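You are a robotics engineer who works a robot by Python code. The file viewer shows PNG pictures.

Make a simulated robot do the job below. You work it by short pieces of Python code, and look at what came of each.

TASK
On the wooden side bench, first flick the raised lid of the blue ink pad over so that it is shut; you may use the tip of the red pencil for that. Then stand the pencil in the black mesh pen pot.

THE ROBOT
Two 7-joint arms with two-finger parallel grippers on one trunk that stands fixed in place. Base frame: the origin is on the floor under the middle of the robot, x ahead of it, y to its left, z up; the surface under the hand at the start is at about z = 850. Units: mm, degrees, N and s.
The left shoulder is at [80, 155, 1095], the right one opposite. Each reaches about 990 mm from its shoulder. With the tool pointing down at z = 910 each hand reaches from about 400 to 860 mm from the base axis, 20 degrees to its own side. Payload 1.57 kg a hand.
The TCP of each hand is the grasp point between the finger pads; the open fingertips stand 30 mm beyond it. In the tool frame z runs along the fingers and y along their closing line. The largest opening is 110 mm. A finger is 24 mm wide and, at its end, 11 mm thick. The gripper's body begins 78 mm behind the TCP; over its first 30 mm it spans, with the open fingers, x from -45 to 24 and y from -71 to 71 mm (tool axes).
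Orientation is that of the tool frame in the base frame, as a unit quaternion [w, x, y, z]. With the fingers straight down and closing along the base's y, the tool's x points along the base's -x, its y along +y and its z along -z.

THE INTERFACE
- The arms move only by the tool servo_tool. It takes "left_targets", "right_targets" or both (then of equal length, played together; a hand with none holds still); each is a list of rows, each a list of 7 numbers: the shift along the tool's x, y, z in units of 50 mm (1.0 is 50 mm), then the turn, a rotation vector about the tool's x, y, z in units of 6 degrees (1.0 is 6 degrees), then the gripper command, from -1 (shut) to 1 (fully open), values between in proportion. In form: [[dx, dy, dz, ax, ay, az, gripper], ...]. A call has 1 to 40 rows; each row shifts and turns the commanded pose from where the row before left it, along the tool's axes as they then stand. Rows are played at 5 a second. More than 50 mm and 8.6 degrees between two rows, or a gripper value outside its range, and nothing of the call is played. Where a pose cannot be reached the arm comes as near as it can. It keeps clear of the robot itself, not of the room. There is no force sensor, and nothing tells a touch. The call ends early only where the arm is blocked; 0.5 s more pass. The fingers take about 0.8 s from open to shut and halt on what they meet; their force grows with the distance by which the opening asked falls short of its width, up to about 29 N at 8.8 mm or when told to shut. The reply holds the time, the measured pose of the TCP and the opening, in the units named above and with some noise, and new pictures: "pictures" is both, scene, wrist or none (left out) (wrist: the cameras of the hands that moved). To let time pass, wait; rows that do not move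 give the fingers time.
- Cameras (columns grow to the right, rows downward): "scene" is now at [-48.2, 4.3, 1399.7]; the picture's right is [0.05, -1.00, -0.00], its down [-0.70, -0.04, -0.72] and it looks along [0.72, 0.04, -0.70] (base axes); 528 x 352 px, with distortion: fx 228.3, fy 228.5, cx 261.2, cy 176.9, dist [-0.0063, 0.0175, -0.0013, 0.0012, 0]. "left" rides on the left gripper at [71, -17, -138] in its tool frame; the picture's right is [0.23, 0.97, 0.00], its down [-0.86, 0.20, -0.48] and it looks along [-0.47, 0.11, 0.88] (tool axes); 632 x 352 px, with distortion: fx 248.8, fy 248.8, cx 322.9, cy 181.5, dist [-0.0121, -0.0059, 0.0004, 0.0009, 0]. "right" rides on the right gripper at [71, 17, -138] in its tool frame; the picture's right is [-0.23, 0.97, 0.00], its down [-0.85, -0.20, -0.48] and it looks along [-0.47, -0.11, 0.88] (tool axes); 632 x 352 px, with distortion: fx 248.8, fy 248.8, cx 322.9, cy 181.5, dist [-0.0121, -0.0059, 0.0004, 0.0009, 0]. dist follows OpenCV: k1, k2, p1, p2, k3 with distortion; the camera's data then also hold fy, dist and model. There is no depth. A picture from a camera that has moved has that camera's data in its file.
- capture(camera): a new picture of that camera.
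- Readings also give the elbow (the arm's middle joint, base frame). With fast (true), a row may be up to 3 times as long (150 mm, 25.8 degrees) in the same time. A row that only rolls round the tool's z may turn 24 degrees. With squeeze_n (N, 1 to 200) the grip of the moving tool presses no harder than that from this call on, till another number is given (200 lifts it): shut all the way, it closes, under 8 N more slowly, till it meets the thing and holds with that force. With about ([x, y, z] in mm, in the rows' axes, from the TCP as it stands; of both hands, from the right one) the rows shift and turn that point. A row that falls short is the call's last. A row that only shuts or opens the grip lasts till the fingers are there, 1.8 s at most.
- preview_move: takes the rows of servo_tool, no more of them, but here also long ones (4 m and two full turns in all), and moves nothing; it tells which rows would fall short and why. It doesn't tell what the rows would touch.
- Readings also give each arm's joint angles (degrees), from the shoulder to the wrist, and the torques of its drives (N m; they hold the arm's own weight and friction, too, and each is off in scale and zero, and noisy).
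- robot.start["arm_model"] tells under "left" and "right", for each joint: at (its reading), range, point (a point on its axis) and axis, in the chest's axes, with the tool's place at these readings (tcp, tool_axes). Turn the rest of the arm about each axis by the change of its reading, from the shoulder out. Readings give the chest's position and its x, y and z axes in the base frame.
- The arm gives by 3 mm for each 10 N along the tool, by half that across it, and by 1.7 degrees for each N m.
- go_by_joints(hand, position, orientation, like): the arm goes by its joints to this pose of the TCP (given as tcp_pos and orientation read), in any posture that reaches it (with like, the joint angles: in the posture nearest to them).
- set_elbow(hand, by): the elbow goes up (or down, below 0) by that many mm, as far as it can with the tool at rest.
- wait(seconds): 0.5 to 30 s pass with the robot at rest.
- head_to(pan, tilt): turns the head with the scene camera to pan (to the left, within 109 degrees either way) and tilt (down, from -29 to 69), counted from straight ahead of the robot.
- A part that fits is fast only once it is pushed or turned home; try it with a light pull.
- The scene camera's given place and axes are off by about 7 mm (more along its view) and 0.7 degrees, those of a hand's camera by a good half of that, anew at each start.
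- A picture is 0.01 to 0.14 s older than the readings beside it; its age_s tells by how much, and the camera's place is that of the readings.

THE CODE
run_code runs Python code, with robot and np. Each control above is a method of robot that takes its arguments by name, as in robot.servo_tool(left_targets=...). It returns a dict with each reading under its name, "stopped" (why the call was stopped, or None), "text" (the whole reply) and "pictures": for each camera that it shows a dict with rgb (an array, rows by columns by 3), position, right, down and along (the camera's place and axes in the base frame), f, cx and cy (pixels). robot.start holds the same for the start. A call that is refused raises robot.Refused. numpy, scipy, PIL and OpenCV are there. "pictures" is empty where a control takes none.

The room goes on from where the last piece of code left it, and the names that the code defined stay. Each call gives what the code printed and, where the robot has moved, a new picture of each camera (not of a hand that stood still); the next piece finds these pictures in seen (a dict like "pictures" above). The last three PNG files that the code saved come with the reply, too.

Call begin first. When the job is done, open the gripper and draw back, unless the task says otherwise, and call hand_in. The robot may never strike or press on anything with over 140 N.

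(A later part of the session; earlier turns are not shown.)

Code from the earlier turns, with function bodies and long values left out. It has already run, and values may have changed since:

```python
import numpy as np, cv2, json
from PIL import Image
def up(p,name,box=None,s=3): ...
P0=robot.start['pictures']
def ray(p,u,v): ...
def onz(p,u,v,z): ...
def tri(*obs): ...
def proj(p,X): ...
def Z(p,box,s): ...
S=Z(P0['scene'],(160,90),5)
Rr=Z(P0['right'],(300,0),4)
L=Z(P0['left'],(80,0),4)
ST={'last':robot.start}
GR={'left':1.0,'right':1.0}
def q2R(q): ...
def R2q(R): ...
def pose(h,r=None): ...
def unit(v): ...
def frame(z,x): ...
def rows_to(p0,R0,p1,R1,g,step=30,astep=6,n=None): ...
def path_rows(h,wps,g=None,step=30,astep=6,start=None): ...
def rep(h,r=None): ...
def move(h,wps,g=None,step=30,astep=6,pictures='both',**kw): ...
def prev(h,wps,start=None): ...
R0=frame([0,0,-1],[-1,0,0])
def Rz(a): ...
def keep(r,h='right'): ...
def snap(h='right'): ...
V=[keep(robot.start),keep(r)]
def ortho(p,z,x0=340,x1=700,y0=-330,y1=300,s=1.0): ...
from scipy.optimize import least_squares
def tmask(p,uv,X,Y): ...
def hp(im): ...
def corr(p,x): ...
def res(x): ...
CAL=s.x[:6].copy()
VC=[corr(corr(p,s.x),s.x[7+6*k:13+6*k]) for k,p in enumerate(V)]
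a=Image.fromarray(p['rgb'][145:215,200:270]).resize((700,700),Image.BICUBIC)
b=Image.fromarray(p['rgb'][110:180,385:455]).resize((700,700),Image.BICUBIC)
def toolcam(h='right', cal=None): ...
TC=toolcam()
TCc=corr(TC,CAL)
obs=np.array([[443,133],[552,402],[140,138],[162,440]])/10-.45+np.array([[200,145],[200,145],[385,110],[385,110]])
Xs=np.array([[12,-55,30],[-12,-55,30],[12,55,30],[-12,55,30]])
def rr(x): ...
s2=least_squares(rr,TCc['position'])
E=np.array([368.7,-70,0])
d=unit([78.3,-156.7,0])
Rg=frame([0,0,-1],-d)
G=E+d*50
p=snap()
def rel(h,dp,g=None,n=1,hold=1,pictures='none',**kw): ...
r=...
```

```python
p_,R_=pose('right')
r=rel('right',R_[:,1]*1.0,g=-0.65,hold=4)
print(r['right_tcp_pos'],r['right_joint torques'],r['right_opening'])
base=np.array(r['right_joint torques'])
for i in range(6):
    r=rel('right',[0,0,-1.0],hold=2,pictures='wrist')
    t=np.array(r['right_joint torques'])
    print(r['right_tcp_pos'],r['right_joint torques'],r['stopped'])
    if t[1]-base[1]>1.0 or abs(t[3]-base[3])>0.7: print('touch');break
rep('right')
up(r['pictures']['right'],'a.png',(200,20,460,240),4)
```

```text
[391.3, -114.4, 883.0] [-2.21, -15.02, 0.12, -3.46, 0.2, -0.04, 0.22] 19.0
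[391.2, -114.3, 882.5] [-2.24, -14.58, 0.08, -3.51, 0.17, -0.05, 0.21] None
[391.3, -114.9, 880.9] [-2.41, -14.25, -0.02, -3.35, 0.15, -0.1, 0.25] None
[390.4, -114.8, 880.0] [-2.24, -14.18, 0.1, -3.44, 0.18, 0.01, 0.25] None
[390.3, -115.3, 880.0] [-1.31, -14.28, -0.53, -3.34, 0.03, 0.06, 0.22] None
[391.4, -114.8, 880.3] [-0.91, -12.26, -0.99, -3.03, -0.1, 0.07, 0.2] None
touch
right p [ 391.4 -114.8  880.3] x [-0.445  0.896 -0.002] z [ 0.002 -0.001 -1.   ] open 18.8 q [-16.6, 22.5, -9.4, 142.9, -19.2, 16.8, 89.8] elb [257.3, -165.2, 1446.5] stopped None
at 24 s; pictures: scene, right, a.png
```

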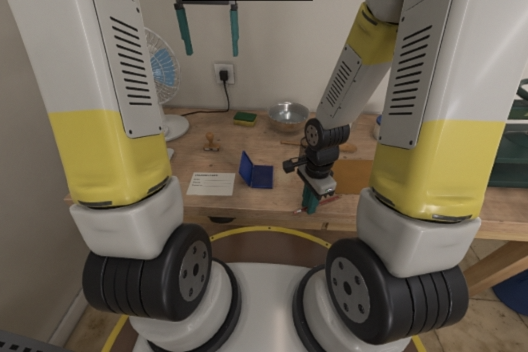

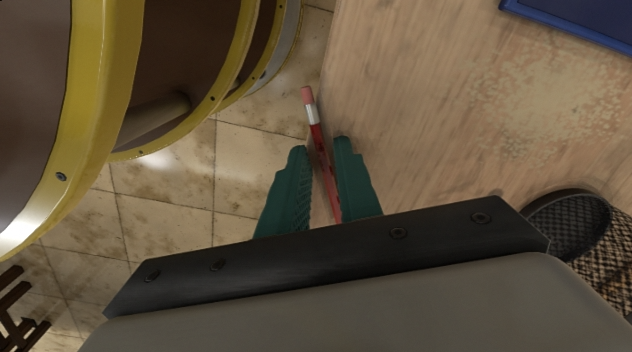

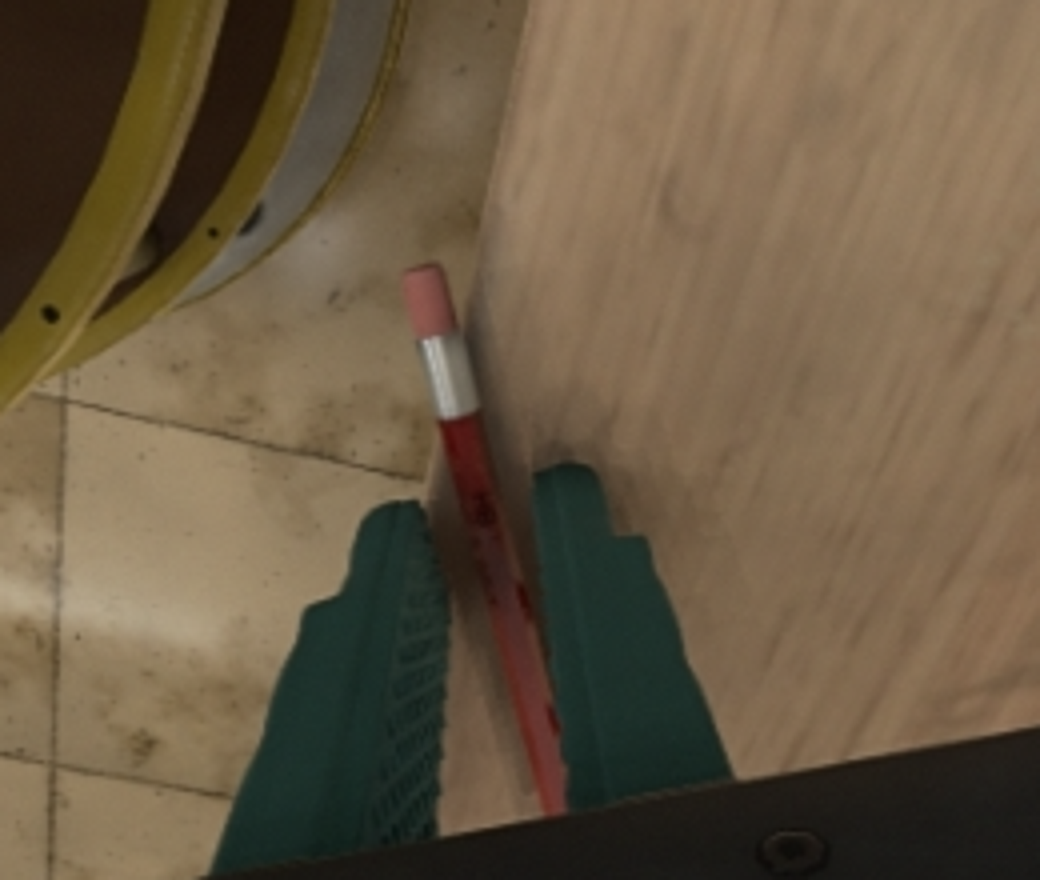

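```python
r=rel('right',[0,0,2.4],hold=2);print(r['right_tcp_pos'],r['right_joint torques'])
r=rel('right',[0,0,0],g=-1,hold=4,pictures='wrist');print(r['right_tcp_pos'],r['right_joint torques'],r['right_opening'])
A=r['pictures']['right']
r=rel('right',[4,0,25],n=5,hold=2,pictures='both');rep('right')
B=r['pictures']['right']
up(np.hstack([A['rgb'][60:240,250:400],B['rgb'][60:240,250:400]]),'a.png',None,4)
```

```text
[391.4, -115.6, 879.9] [-1.98, -14.81, -0.76, -3.16, -0.02, 0.0, 0.21]
[391.1, -115.7, 880.2] [-2.02, -13.87, 0.11, -3.31, 0.2, -0.18, 0.25] 6.1
right p [ 393.3 -113.   904.3] x [-0.445  0.896  0.   ] z [ 0.  0. -1.] open 6.1 q [-16.1, 18.4, -8.0, 141.7, -17.5, 22.1, 88.4] elb [235.5, -173.5, 1457.2] stopped None
at 27 s; pictures: scene, right, a.png
```

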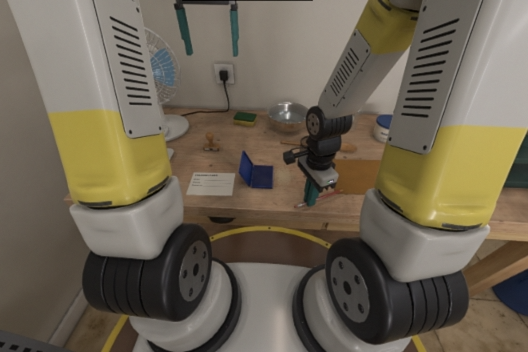

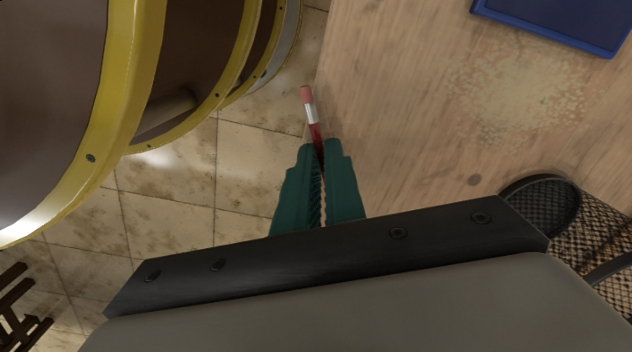

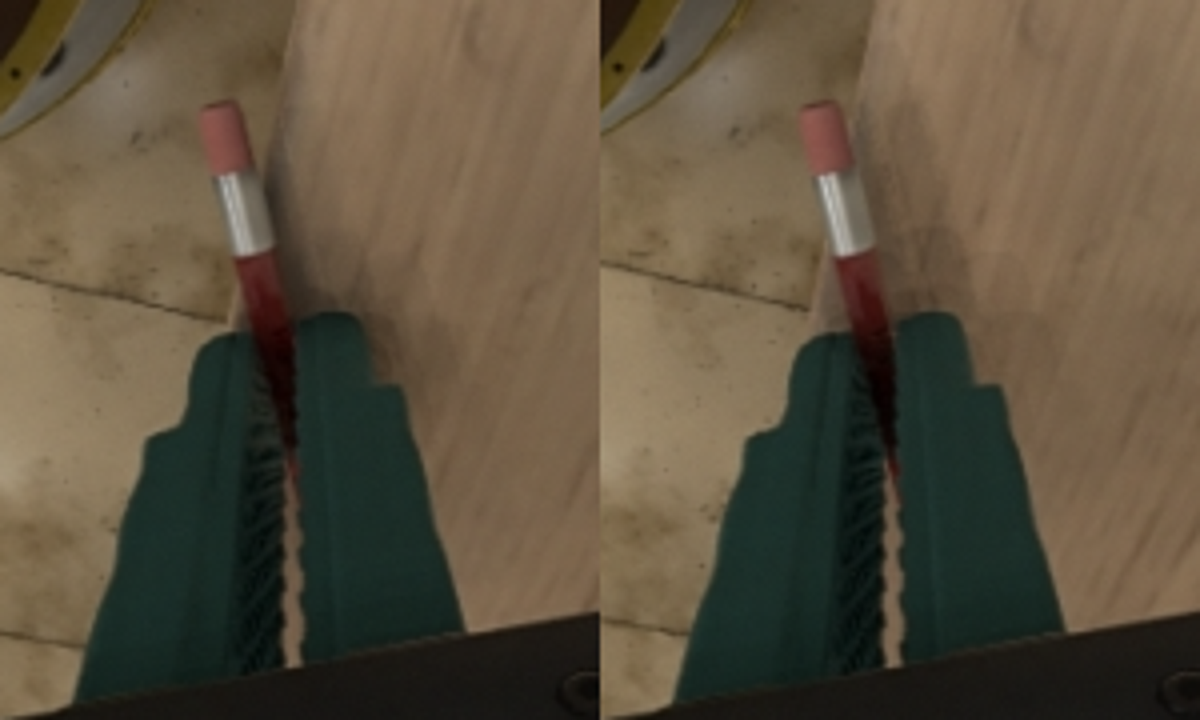

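```python
for v in VC: v['position']=v['position']-[0,0,2.1]
up(V[3],'a.png',(380,0,600,150),6)
up(V[2],'b.png',(360,70,540,200),6)
up(V[4],'c.png',(430,20,632,160),6)
print('fan base',onz(P0['left'],437,184,870), 'fan head',tri((P0['left'],505,262),(P0['scene'],152,66)))
print('stamp top',tri(S(247,228),Rr(1145,508),L(1077,545)))
```

```text
fan base [743.63544796 480.53942449 870.        ] fan head (array([ 696.2,  401.9, 1157.8]), [17.0, 17.0])
stamp top (array([663.6, 238.2, 911.8]), [1.5, 3.6, 2.3])
at 27 s; pictures: a.png, b.png, c.png
```

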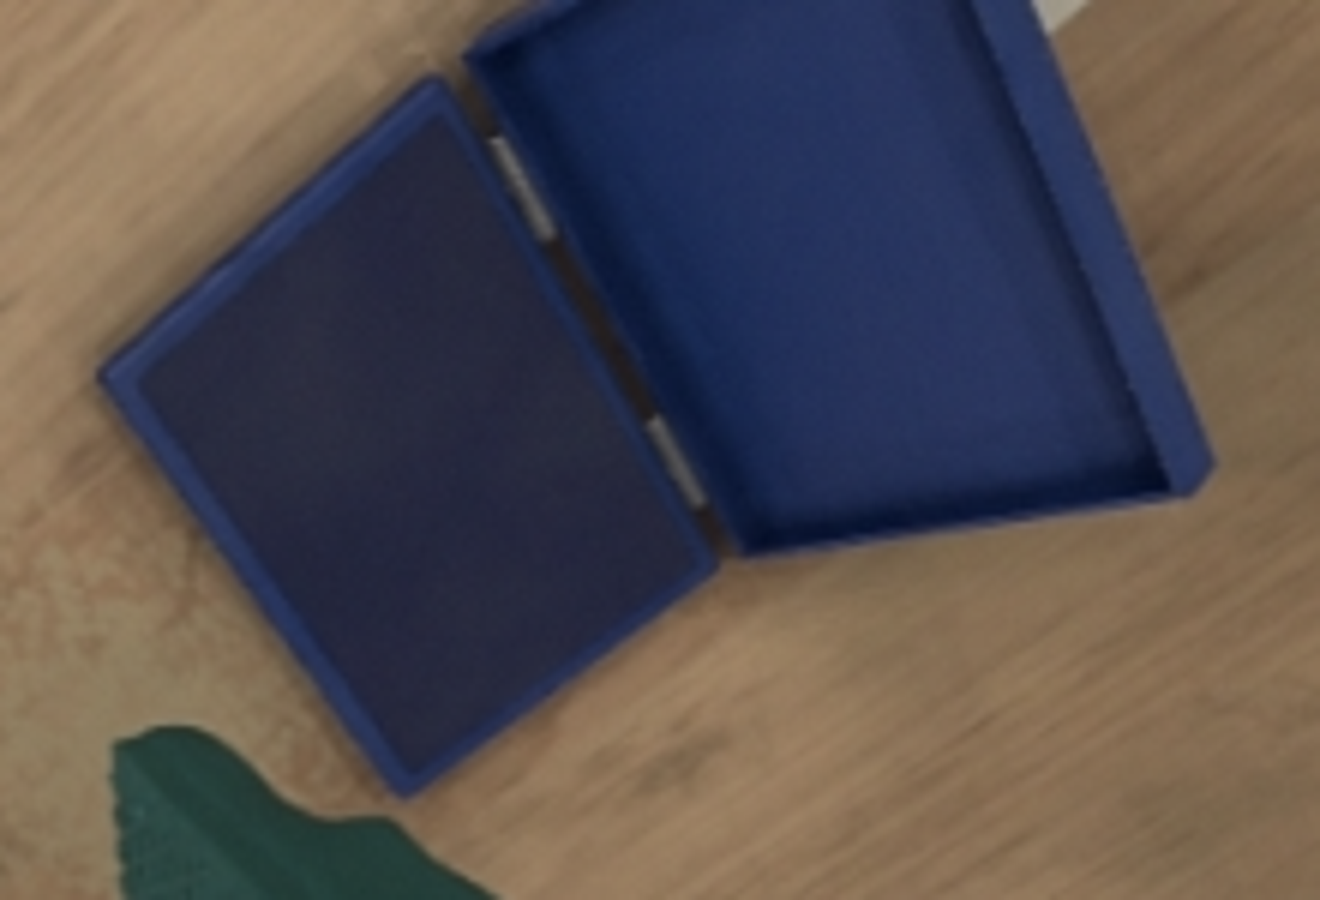

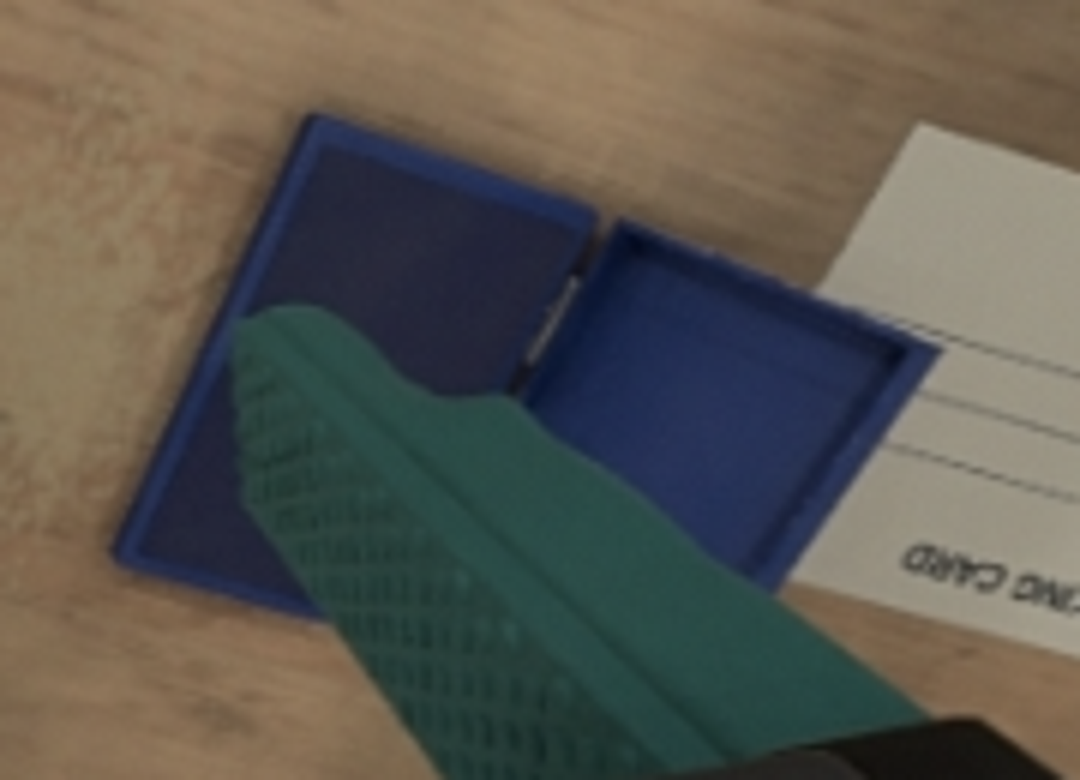

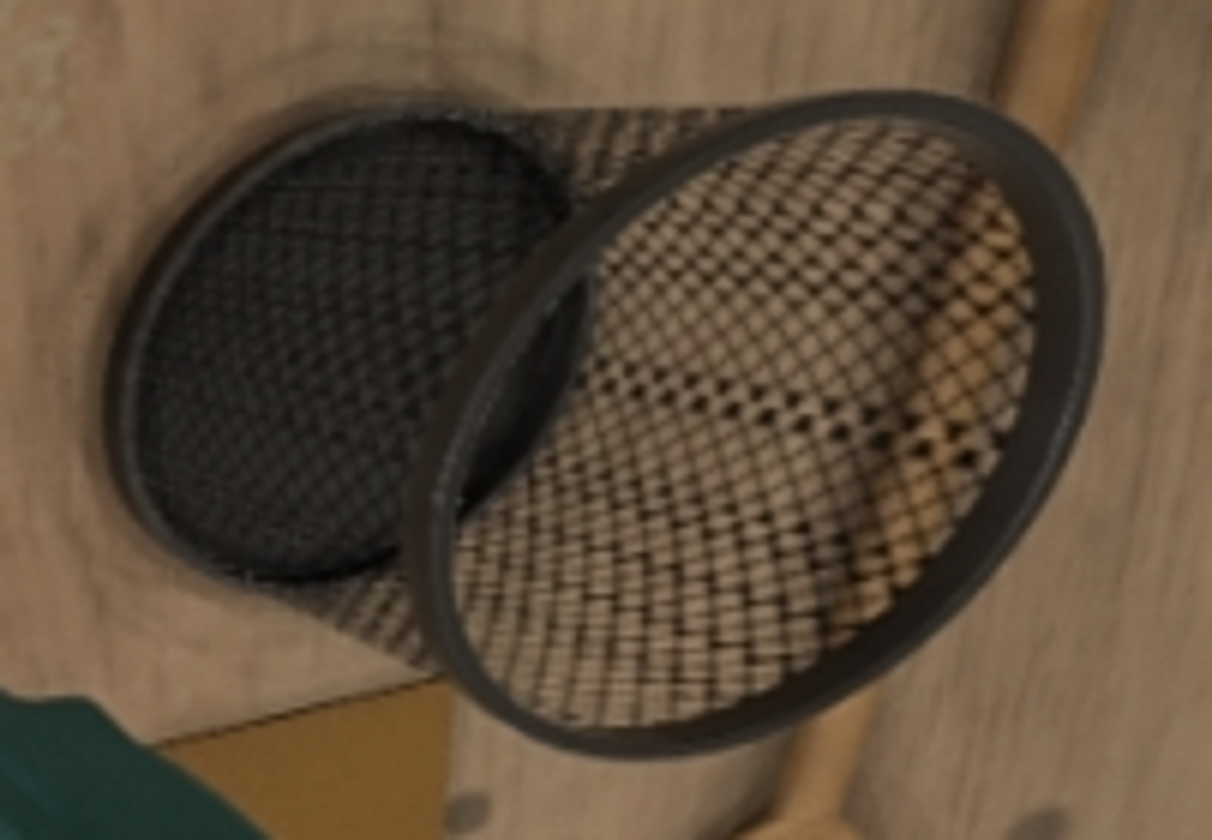

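```python
A3=Z(VC[3],(380,0),6);A2=Z(VC[2],(360,70),6);A4=Z(VC[4],(430,20),6);A0=Z(VC[0],(300,0),4);A1=Z(VC[1],(0,0),2)
print('lid far outer',tri(A3(1216,463),A0(899,380)))
print('lid near outer',tri(A2(946,346),A0(936,102),A1(1069,218)))
print('knuckle near',tri(A3(522,188),A2(552,320),A0(747,186),A1(942,245)))
print('knuckle far',tri(A3(677,462),A0(738,323)))
print('base near right',tri(A3(104,375),A2(312,118),A0(587,169),A1(837,233)))
print('base far right',tri(A3(404,799),A2(116,561),A0(588,404)))
print('base far left',tri(A3(718,568),A0(731,374)))
rim=[(440,520),(470,640),(560,735),(660,745),(800,700),(950,600),(1050,460),(1090,300),(1050,170),(900,103),(750,140),(600,250),(490,390)]
for z in (935,940,945,950):
    W=np.array([onz(*A4(*q),z) for q in rim])[:,:2]
    c=np.linalg.lstsq(np.c_[2*W,np.ones(len(W))],(W**2).sum(1),rcond=None)[0];print(z,c[:2].round(1),np.sqrt(c[2]+c[:2]@c[:2]).round(1))
bot=[(125,420),(150,300),(260,165),(400,112),(520,145),(587,300),(520,470),(380,560),(260,578),(160,510)]
W=np.array([onz(*A4(*q),856) for q in bot])[:,:2]
c=np.linalg.lstsq(np.c_[2*W,np.ones(len(W))],(W**2).sum(1),rcond=None)[0];print('bot',c[:2].round(1),np.sqrt(c[2]+c[:2]@c[:2]).round(1))
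TIP=np.array([-125,0,26.3])
def pen_R(az,tilt):
    a,t=np.radians(az),np.radians(tilt)
    dd=np.array([np.cos(a)*np.cos(t),np.sin(a)*np.cos(t),-np.sin(t)])
    z=np.array([-np.cos(a)*np.sin(t),-np.sin(a)*np.sin(t),-np.cos(t)])
    return frame(z,-dd)
def at_tip(T,R): return (np.array(T,float)-R@TIP,R)
Rf=pen_R(-75,22)
print(at_tip([515,130,905],Rf))
prev('left',[([420,430,1240],R0)])
prev('right',[([420,-100,1030],Rg),at_tip([515,135,990],Rf),at_tip([515,135,905],Rf),at_tip([515,30,905],Rf)])
```

```text
lid far outer (array([574.2, 103.7, 917.9]), [0.1, 0.1])
lid near outer (array([464.9, 103.5, 918. ]), [0.5, 0.6, 0.1])
knuckle near (array([488.7,  64.8, 859.5]), [0.3, 0.3, 0.5, 0.0])
knuckle far (array([549.1,  65.5, 858.3]), [0.1, 0.1])
base near right (array([466.1,  -3.6, 852.4]), [0.2, 0.1, 0.5, 0.3])
base far right (array([572.9,  -4.8, 856.7]), [0.4, 0.3, 0.7])
base far left (array([572.9,  63.4, 858.1]), [0.3, 0.3])
935 [ 610.5 -138.2] 41.1
940 [ 606.2 -136.3] 40.1
945 [ 601.9 -134.5] 39.1
950 [ 597.6 -132.6] 38.1
bot [ 601.6 -134.1] 39.7
(array([487.55331995, 232.43240444, 976.21075955]), array([[-2.39972840e-01,  9.65925826e-01, -9.69553208e-02],
       [ 8.95590831e-01,  2.58819045e-01,  3.61842183e-01],
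       [ 3.74606593e-01,  1.38777878e-17, -9.27183855e-01]]))
3 every row is in reach
6 every row is in reach
at 27 s; pictures: scene
```

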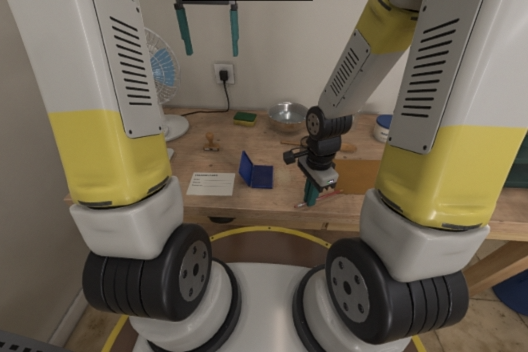

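```python
print('left wall',onz(P0['scene'],60,335,0),onz(P0['scene'],85,300,0))
r=move('left',[([450,220,1245],R0),([420,420,1245],R0)],pictures='none')
r=move('right',[([410,-110,1020],Rg)],step=25)
```

```text
left wall [ 180.23160808 1043.72763949    0.        ] [ 340.81139544 1020.79877668    0.        ]
left p [ 417.5  419.9 1243.9] x [-1.     0.     0.002] z [-0.002 -0.002 -1.   ] open 110.1 q [12.0, 0.5, -18.8, 89.6, -7.7, 85.3, -30.5] elb [118.0, 238.2, 1479.9] stopped None
right p [ 411.3 -111.1 1021.2] x [-0.446  0.895  0.001] z [ 0.001  0.002 -1.   ] open 6.1 q [-16.8, 4.4, -5.0, 132.3, -12.0, 45.7, 84.0] elb [145.5, -201.1, 1479.0] stopped None
at 33 s; pictures: scene, right, left
```

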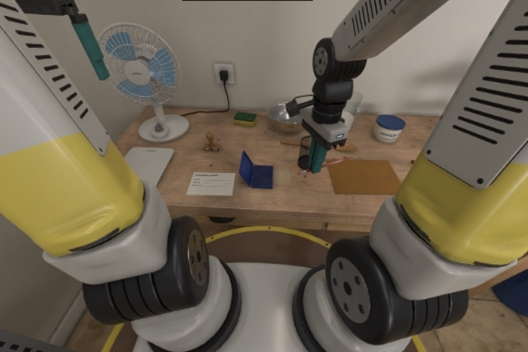

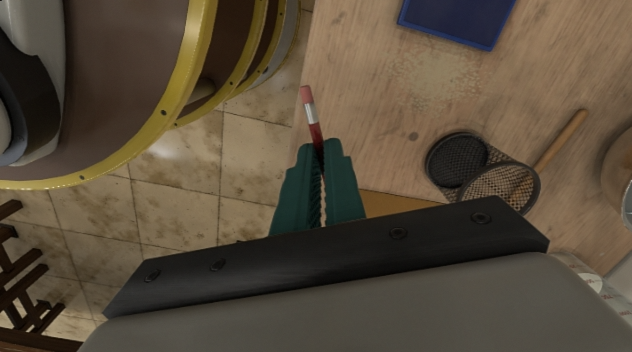

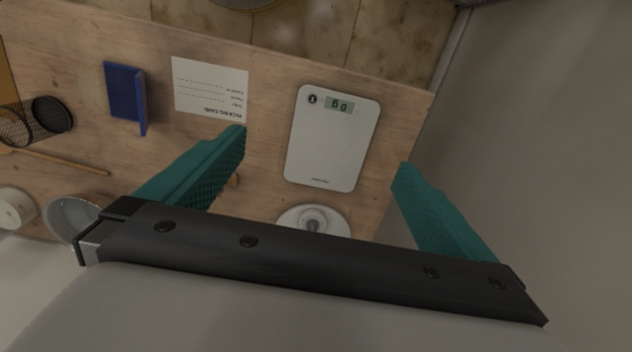

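```python
Rf=pen_R(-78,20)
r=move('right',[([450,60,1050],Rg),at_tip([519,128,975],Rf)],step=25,astep=4)
r=move('right',[at_tip([519,128,935],Rf)],step=10)
def tip(r=None):
    p,R=pose('right',r);return p+R@TIP
def mark(p,pts,box,s):
    im=cv2.resize(p['rgb'][box[1]:box[3],box[0]:box[2]],None,fx=s,fy=s,interpolation=cv2.INTER_CUBIC)
    for u in proj(p,np.array(pts)):
        cv2.circle(im,(int((u[0]-box[0]+.5)*s),int((u[1]-box[1]+.5)*s)),4,(0,255,0),1)
    return im
LID=[[574.2,103.7,917.9],[464.9,103.5,918]]
def look():
    a=robot.capture(camera='scene')['pictures']['scene'];b=robot.capture(camera='left')['pictures']['left']
    T=tip();print('tip',T.round(1))
    Image.fromarray(np.hstack([mark(a,[T]+LID,(180,110,300,210),6),mark(b,[T]+LID,(90,50,210,150),6)])).save('a.png')
    return a,b
look();
```

```text
right p [ 496.5  232.1 1038.6] x [-0.195  0.919  0.342] z [-0.069  0.335 -0.94 ] open 6.1 q [-30.5, 33.0, 9.6, 95.6, 7.2, 48.4, 112.2] elb [290.2, -75.0, 1421.6] stopped None
right p [ 495.   234.9 1004.8] x [-0.196  0.92   0.339] z [-0.071  0.331 -0.941] open 6.1 q [-30.5, 35.6, 9.4, 97.8, 7.4, 43.9, 111.1] elb [302.3, -67.7, 1410.0] stopped None
tip [517.6 128.6 937.7]
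at 38 s; pictures: scene, right, a.png
```

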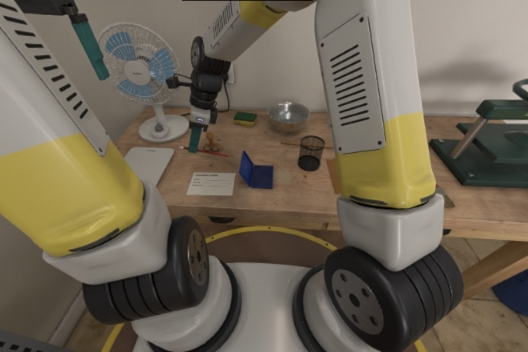

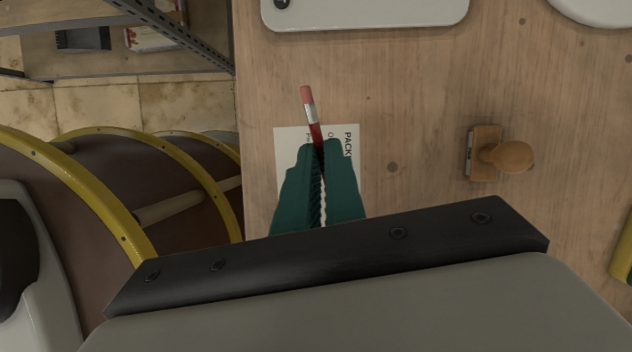

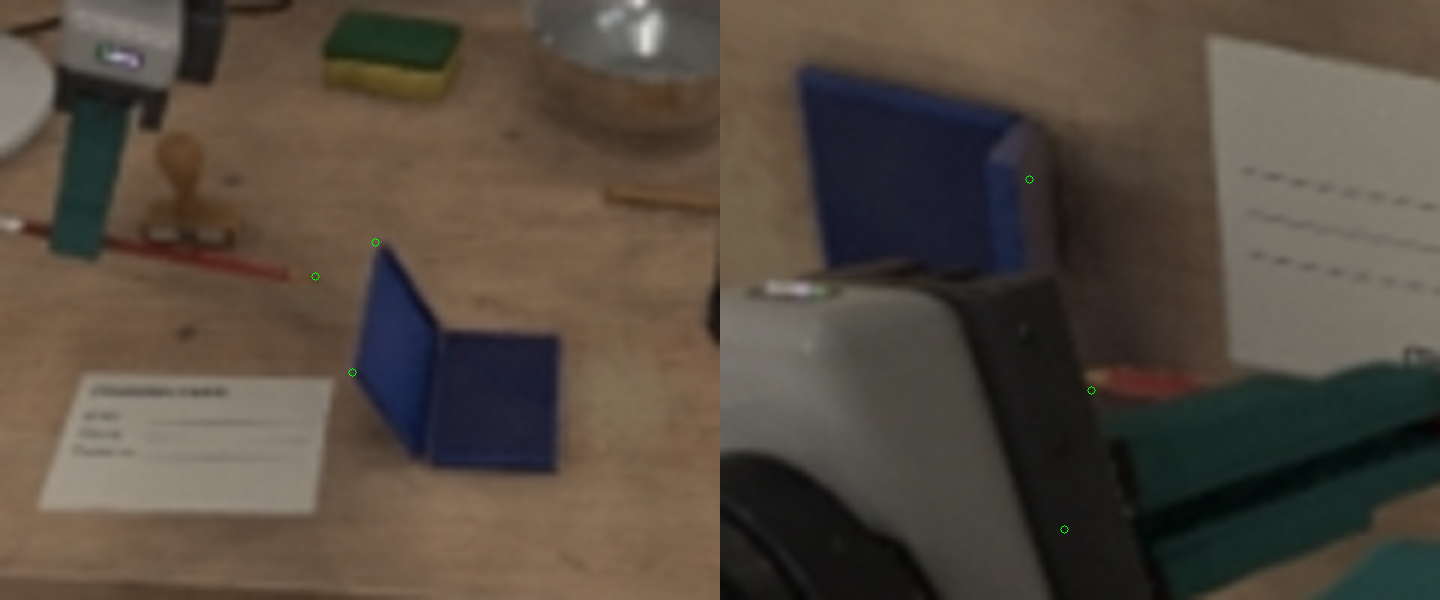

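```python
def arc(th,r=55,t=6.2):
    a=np.radians(th);return [519,65-r*np.cos(a)+t*np.sin(a),858.5+r*np.sin(a)+t*np.cos(a)]
r=move('right',[at_tip([519,122,903],Rf),at_tip([519,106,903],Rf)],step=8,pictures='none')
a,b=look();import shutil;shutil.copy('a.png','b.png')
r=move('right',[at_tip(arc(118),Rf),at_tip(arc(110),Rf),at_tip(arc(102),Rf)],step=4,pictures='none')
a,b=look();
```

```text
right p [497.1 213.  970. ] x [-0.195  0.919  0.342] z [-0.069  0.335 -0.94 ] open 6.1 q [-27.7, 36.8, 9.5, 101.9, 8.1, 39.1, 107.3] elb [311.3, -71.3, 1401.1] stopped None
tip [519.7 106.9 902.6]
right p [497.4 187.5 978.2] x [-0.195  0.92   0.34 ] z [-0.07   0.333 -0.94 ] open 6.1 q [-25.3, 34.2, 9.6, 104.3, 8.5, 39.7, 105.0] elb [305.6, -90.4, 1412.6] stopped None
tip [519.9  81.3 910.9]
at 42 s; pictures: scene, right, b.png, a.png
```

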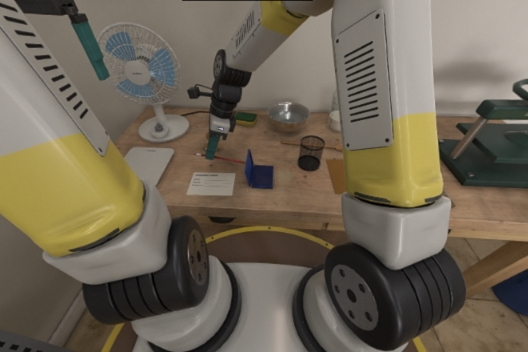

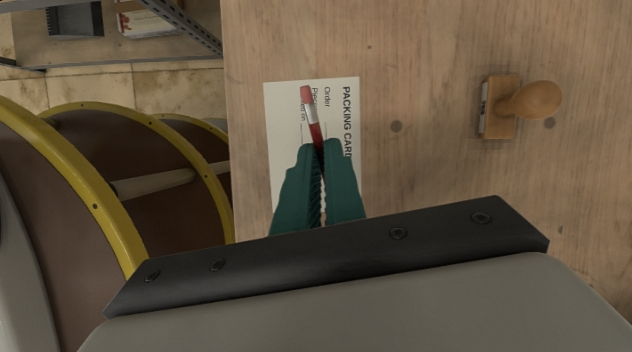

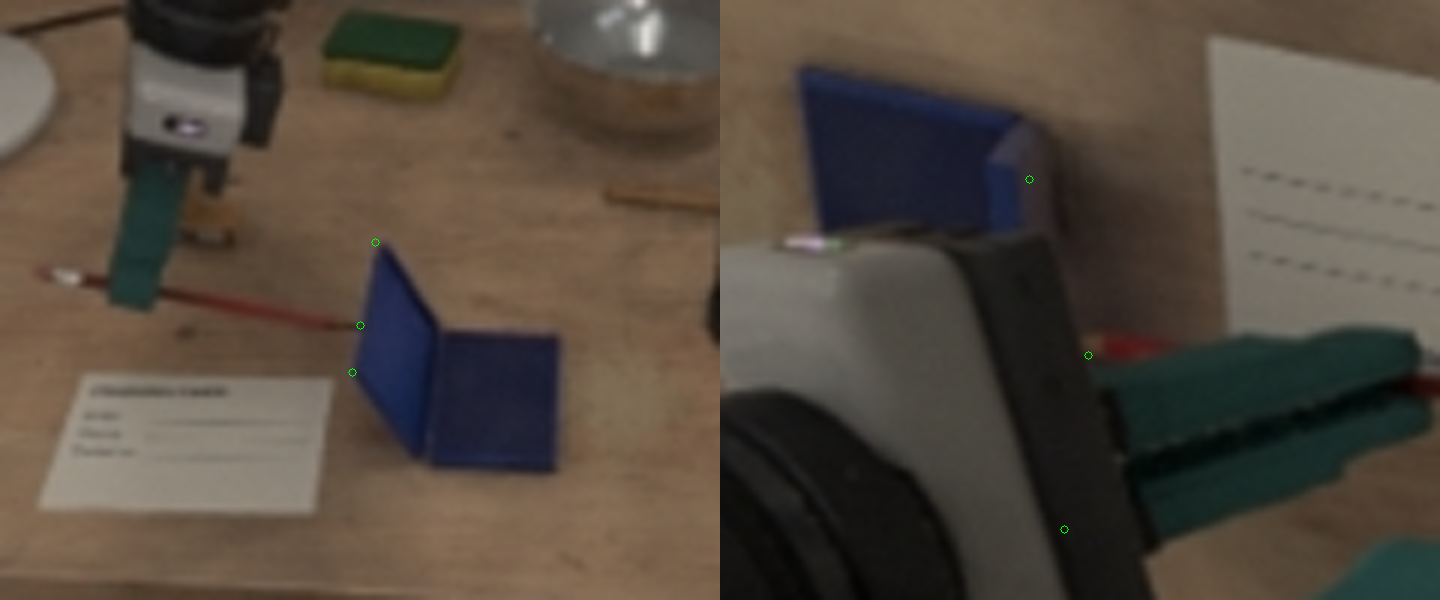

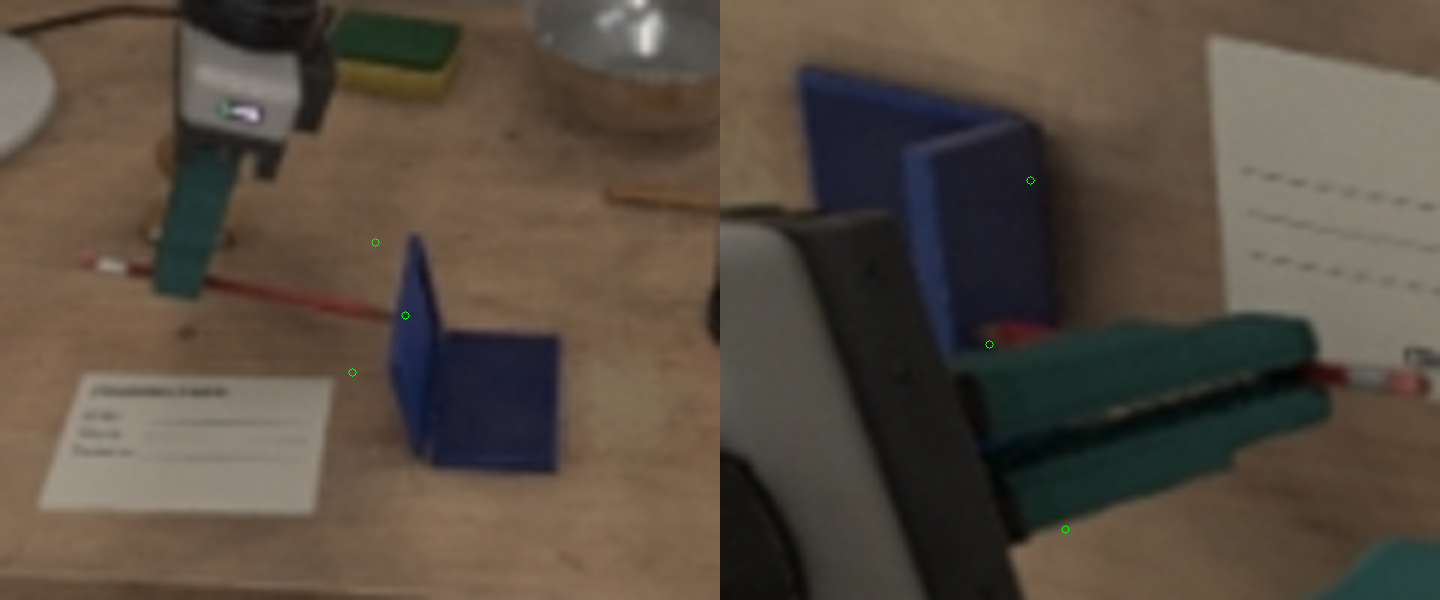

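```python
r=move('right',[at_tip(arc(88),Rf),at_tip(arc(72),Rf),at_tip(arc(58),Rf)],step=20,pictures='none')
ST['last']=robot.wait(seconds=1.0)
a,b=look();
```

```text
right p [496.3 147.4 978. ] x [-0.191  0.919  0.345] z [-0.077  0.336 -0.939] open 6.1 q [-19.4, 31.8, 11.9, 108.3, 7.9, 39.3, 101.8] elb [301.7, -115.3, 1418.1] stopped None
tip [518.   41.5 910.4]
at 44 s; pictures: scene, right, a.png
```

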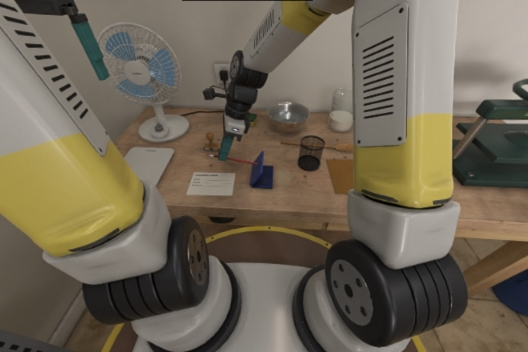

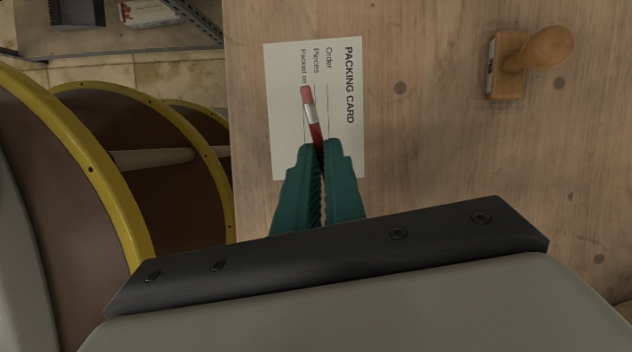

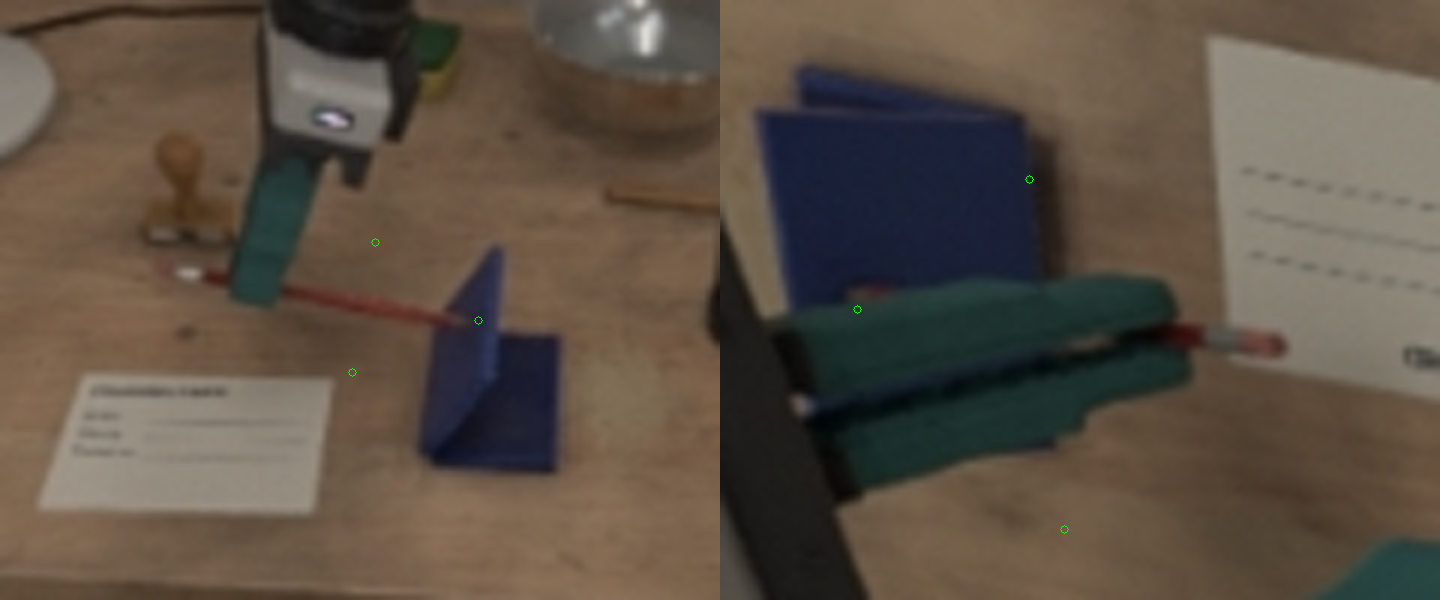

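```python
wps=[at_tip(arc(50),pen_R(-78,26)),at_tip(arc(41),pen_R(-78,32)),at_tip(arc(32),pen_R(-78,37)),at_tip(arc(22),pen_R(-78,42))]
pr=robot.preview_move(right_targets=path_rows('right',wps+[at_tip(arc(0),pen_R(-78,42))],step=10,astep=3));print(pr['text'])
r=move('right',wps,step=8,astep=3,pictures='none')
ST['last']=robot.wait(seconds=0.7)
a,b=look();
```

```text
every row is in reach
right p [502.8  89.7 987.5] x [-0.161  0.725  0.67 ] z [-0.139  0.656 -0.742] open 6.1 q [10.6, 33.2, 28.7, 114.3, 28.6, 39.8, 69.6] elb [323.9, -228.2, 1397.4] stopped None
tip [519.4  15.9 884.4]
at 47 s; pictures: scene, right, a.png
```

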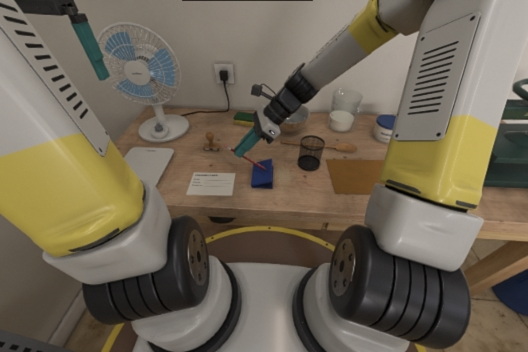

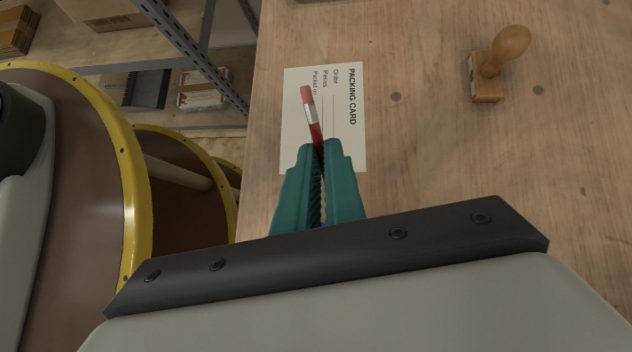

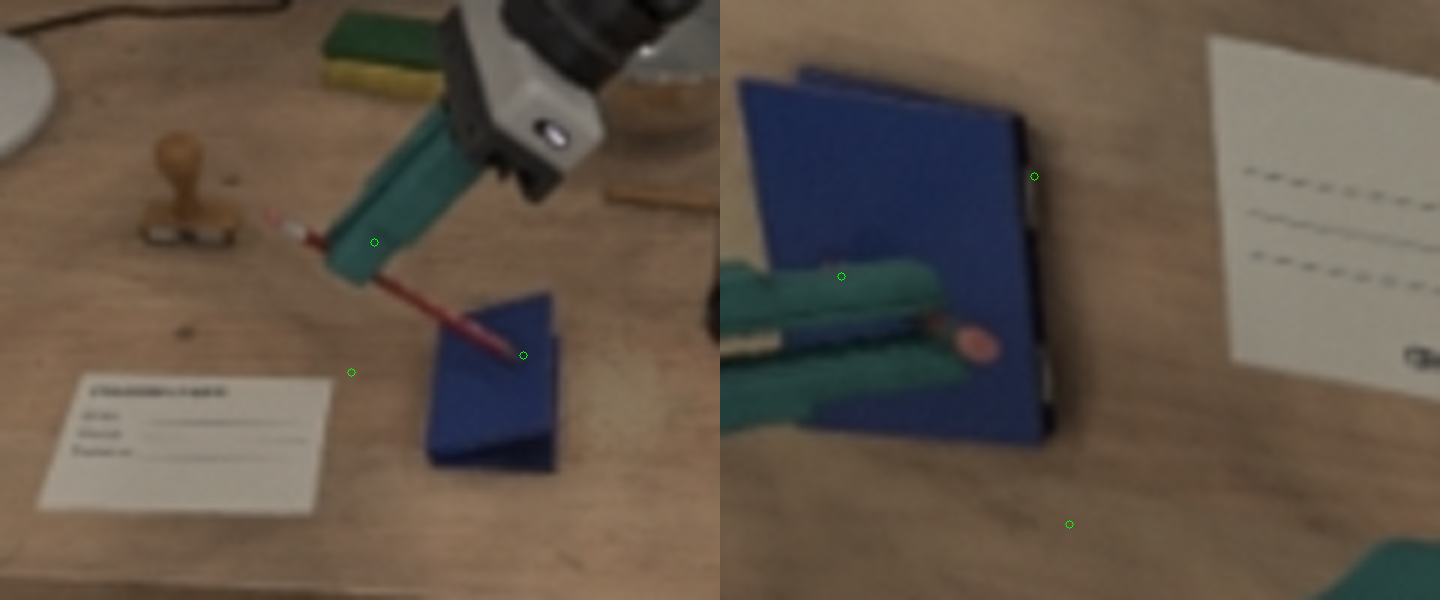

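```python
def eraser():
    im=robot.capture(camera='right')['pictures']['right']['rgb']
    return im
def eshift(im,ref):
    f=lambda x:(x[...,0].astype(np.float32)-x[...,1])
    t=f(ref)[82:135,297:322];res=cv2.matchTemplate(f(im)[72:145,290:329],t,cv2.TM_CCOEFF_NORMED)
    _,mx,_,(a,b)=cv2.minMaxLoc(res)
    try:
        da=(res[b,a-1]-res[b,a+1])/2/(res[b,a-1]-2*mx+res[b,a+1]);db=(res[b-1,a]-res[b+1,a])/2/(res[b-1,a]-2*mx+res[b+1,a])
    except IndexError: da=db=0
    return round(a-7+float(da),2),round(b-10+float(db),2),round(mx,2)
ref=eraser();print('vs pick',eshift(ref,B['rgb']))
R2=pen_R(-78,42)
r=move('right',[at_tip(arc(13),R2),at_tip(arc(4),R2)],step=4,pictures='none')
print(tip().round(1),eshift(eraser(),ref),r['right_joint torques'])
for i in range(3):
    r=rel('right',[0,0,-1.2],hold=2)
    e=eshift(eraser(),ref);print(tip().round(1),e,r['right_joint torques'])
    if abs(e[1])>0.6: break
a,b=look();
```

```text
vs pick (0.07, -0.02, 0.94)
right p [502.8  84.2 972.4] x [-0.153  0.721  0.676] z [-0.138  0.661 -0.737] open 6.1 q [11.8, 34.9, 28.7, 115.1, 29.1, 38.3, 67.4] elb [330.8, -237.3, 1389.2] stopped None
[518.3  11.4 868.6] (-0.01, 0.03, 1.0) [-2.8, -20.94, 3.86, -5.46, 0.68, 0.41, 0.22]
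[517.9  12.3 866.4] (-0.02, 0.03, 1.0) [-3.14, -21.06, 4.17, -5.08, 0.77, 0.3, 0.23]
[518.6  13.7 864.2] (-0.01, 0.01, 1.0) [-3.03, -20.36, 4.16, -5.16, 0.77, 0.27, 0.2]
[518.7  13.2 863.7] (-0.03, 0.01, 1.0) [-3.0, -20.69, 3.66, -5.0, 0.61, 0.25, 0.26]
tip [518.7  13.2 863.7]
at 50 s; pictures: scene, right, a.png
```

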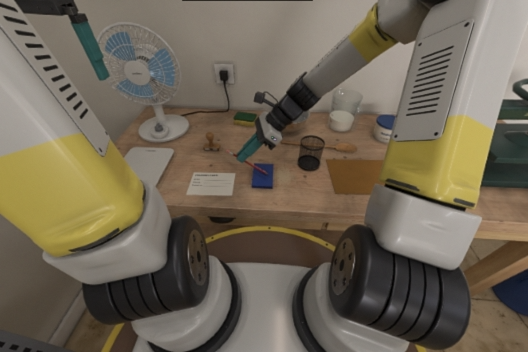

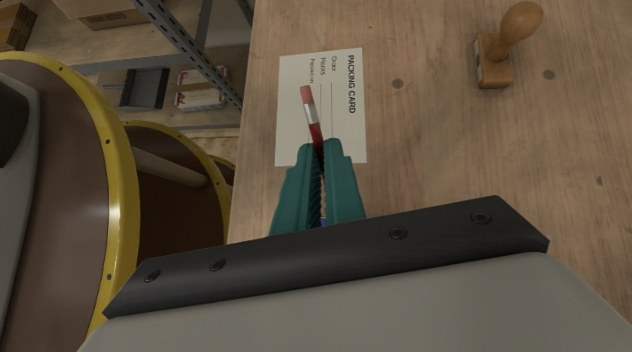

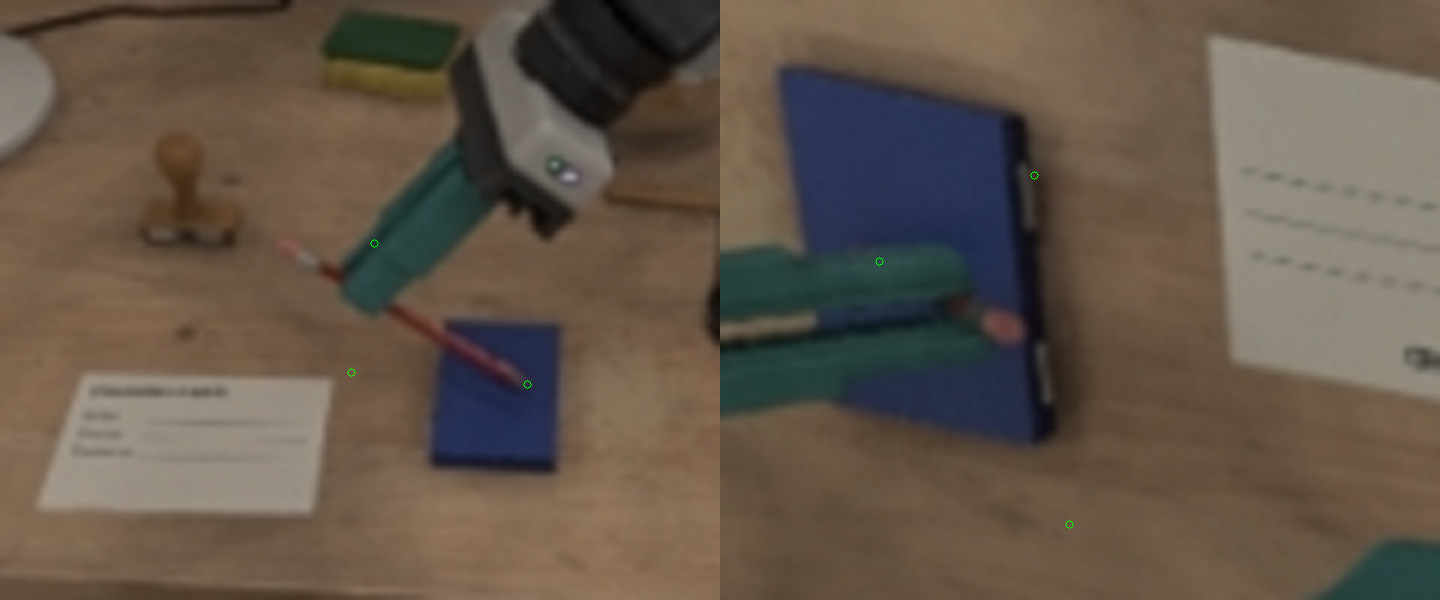

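```python
prevL=b['rgb']
for i in range(4):
    r=rel('right',[0,0,-0.9],hold=2)
    e=eshift(eraser(),ref)
    curL=robot.capture(camera='left')['pictures']['left']['rgb']
    def edge(im):
        g=im[63:80,94:110].astype(float);bl=g[...,2]-g[...,0];bl=(bl-bl[:,:2].mean())/(bl[:,-2:].mean()-bl[:,:2].mean());return round(float((1-bl).sum(1).mean()),2)
    print(tip().round(1),e,r['right_joint torques'],edge(prevL),edge(curL))
    if abs(e[1])>0.15 or abs(e[0])>0.2: break
a,b=look();
```

```text
[518.2  11.  863.3] (0.04, -0.01, 1.0) [-2.74, -19.23, 2.86, -4.62, 0.37, 0.05, 0.22] 6.65 6.67
[518.4  11.1 862.8] (0.05, -0.13, 1.0) [-2.2, -18.81, 2.32, -4.56, 0.18, -0.07, 0.21] 6.65 6.54
[519.2  11.6 863.1] (0.08, -0.31, 0.99) [-1.81, -18.77, 2.51, -4.58, 0.17, -0.07, 0.18] 6.65 6.5
tip [519.2  11.6 863.1]
at 52 s; pictures: scene, a.png
```

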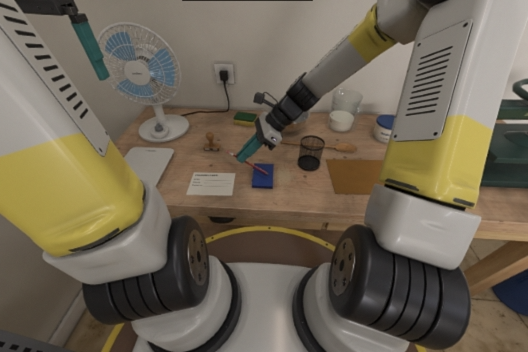

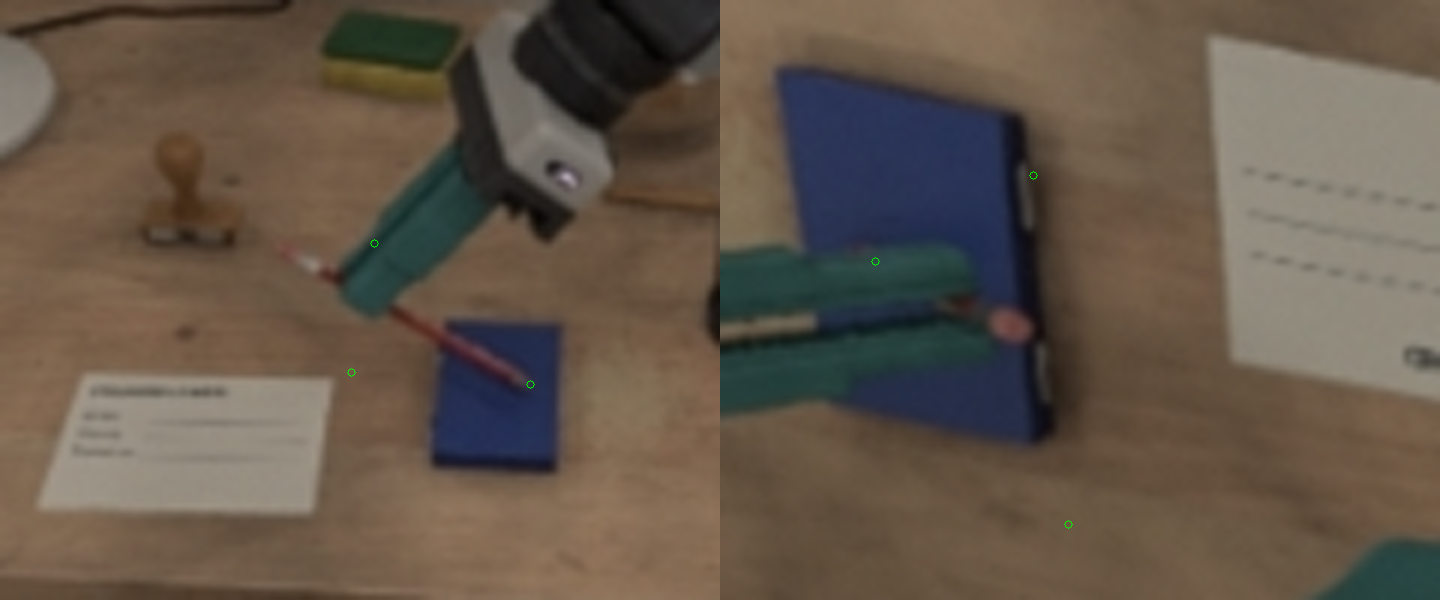

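```python
r=rel('right',[0,3,15],n=3,hold=0)
r=move('right',[at_tip([519,15,1000],R2)],step=20,pictures='none')
print(eshift(eraser(),ref))
a,b=look();print(edge(b['rgb']))
POT=np.array([601.8,-134.3,0])
az=-125;Rp=pen_R(az,72);hv=np.array([np.cos(np.radians(az)),np.sin(np.radians(az)),0])
T0=POT+hv*14
wps=[at_tip([560,-70,1000],pen_R(-105,58)),at_tip(T0+[0,0,985],Rp),at_tip(T0+[0,0,855],Rp)]
print(wps[-1][0]);pr=robot.preview_move(right_targets=path_rows('right',wps,step=30,astep=6));print(pr['text'])
```

```text
right p [ 501.7   87.5 1105.1] x [-0.154  0.731  0.664] z [-0.137  0.65  -0.747] open 6.2 q [8.5, 21.3, 28.0, 108.1, 28.6, 54.5, 79.3] elb [255.4, -218.9, 1443.2] stopped None
(-0.06, -0.18, 0.9)
tip [ 517.4   13.2 1002.4]
6.7
[ 601.57879332 -134.61591588  982.00921149]
every row is in reach
at 55 s; pictures: scene, right, a.png
```

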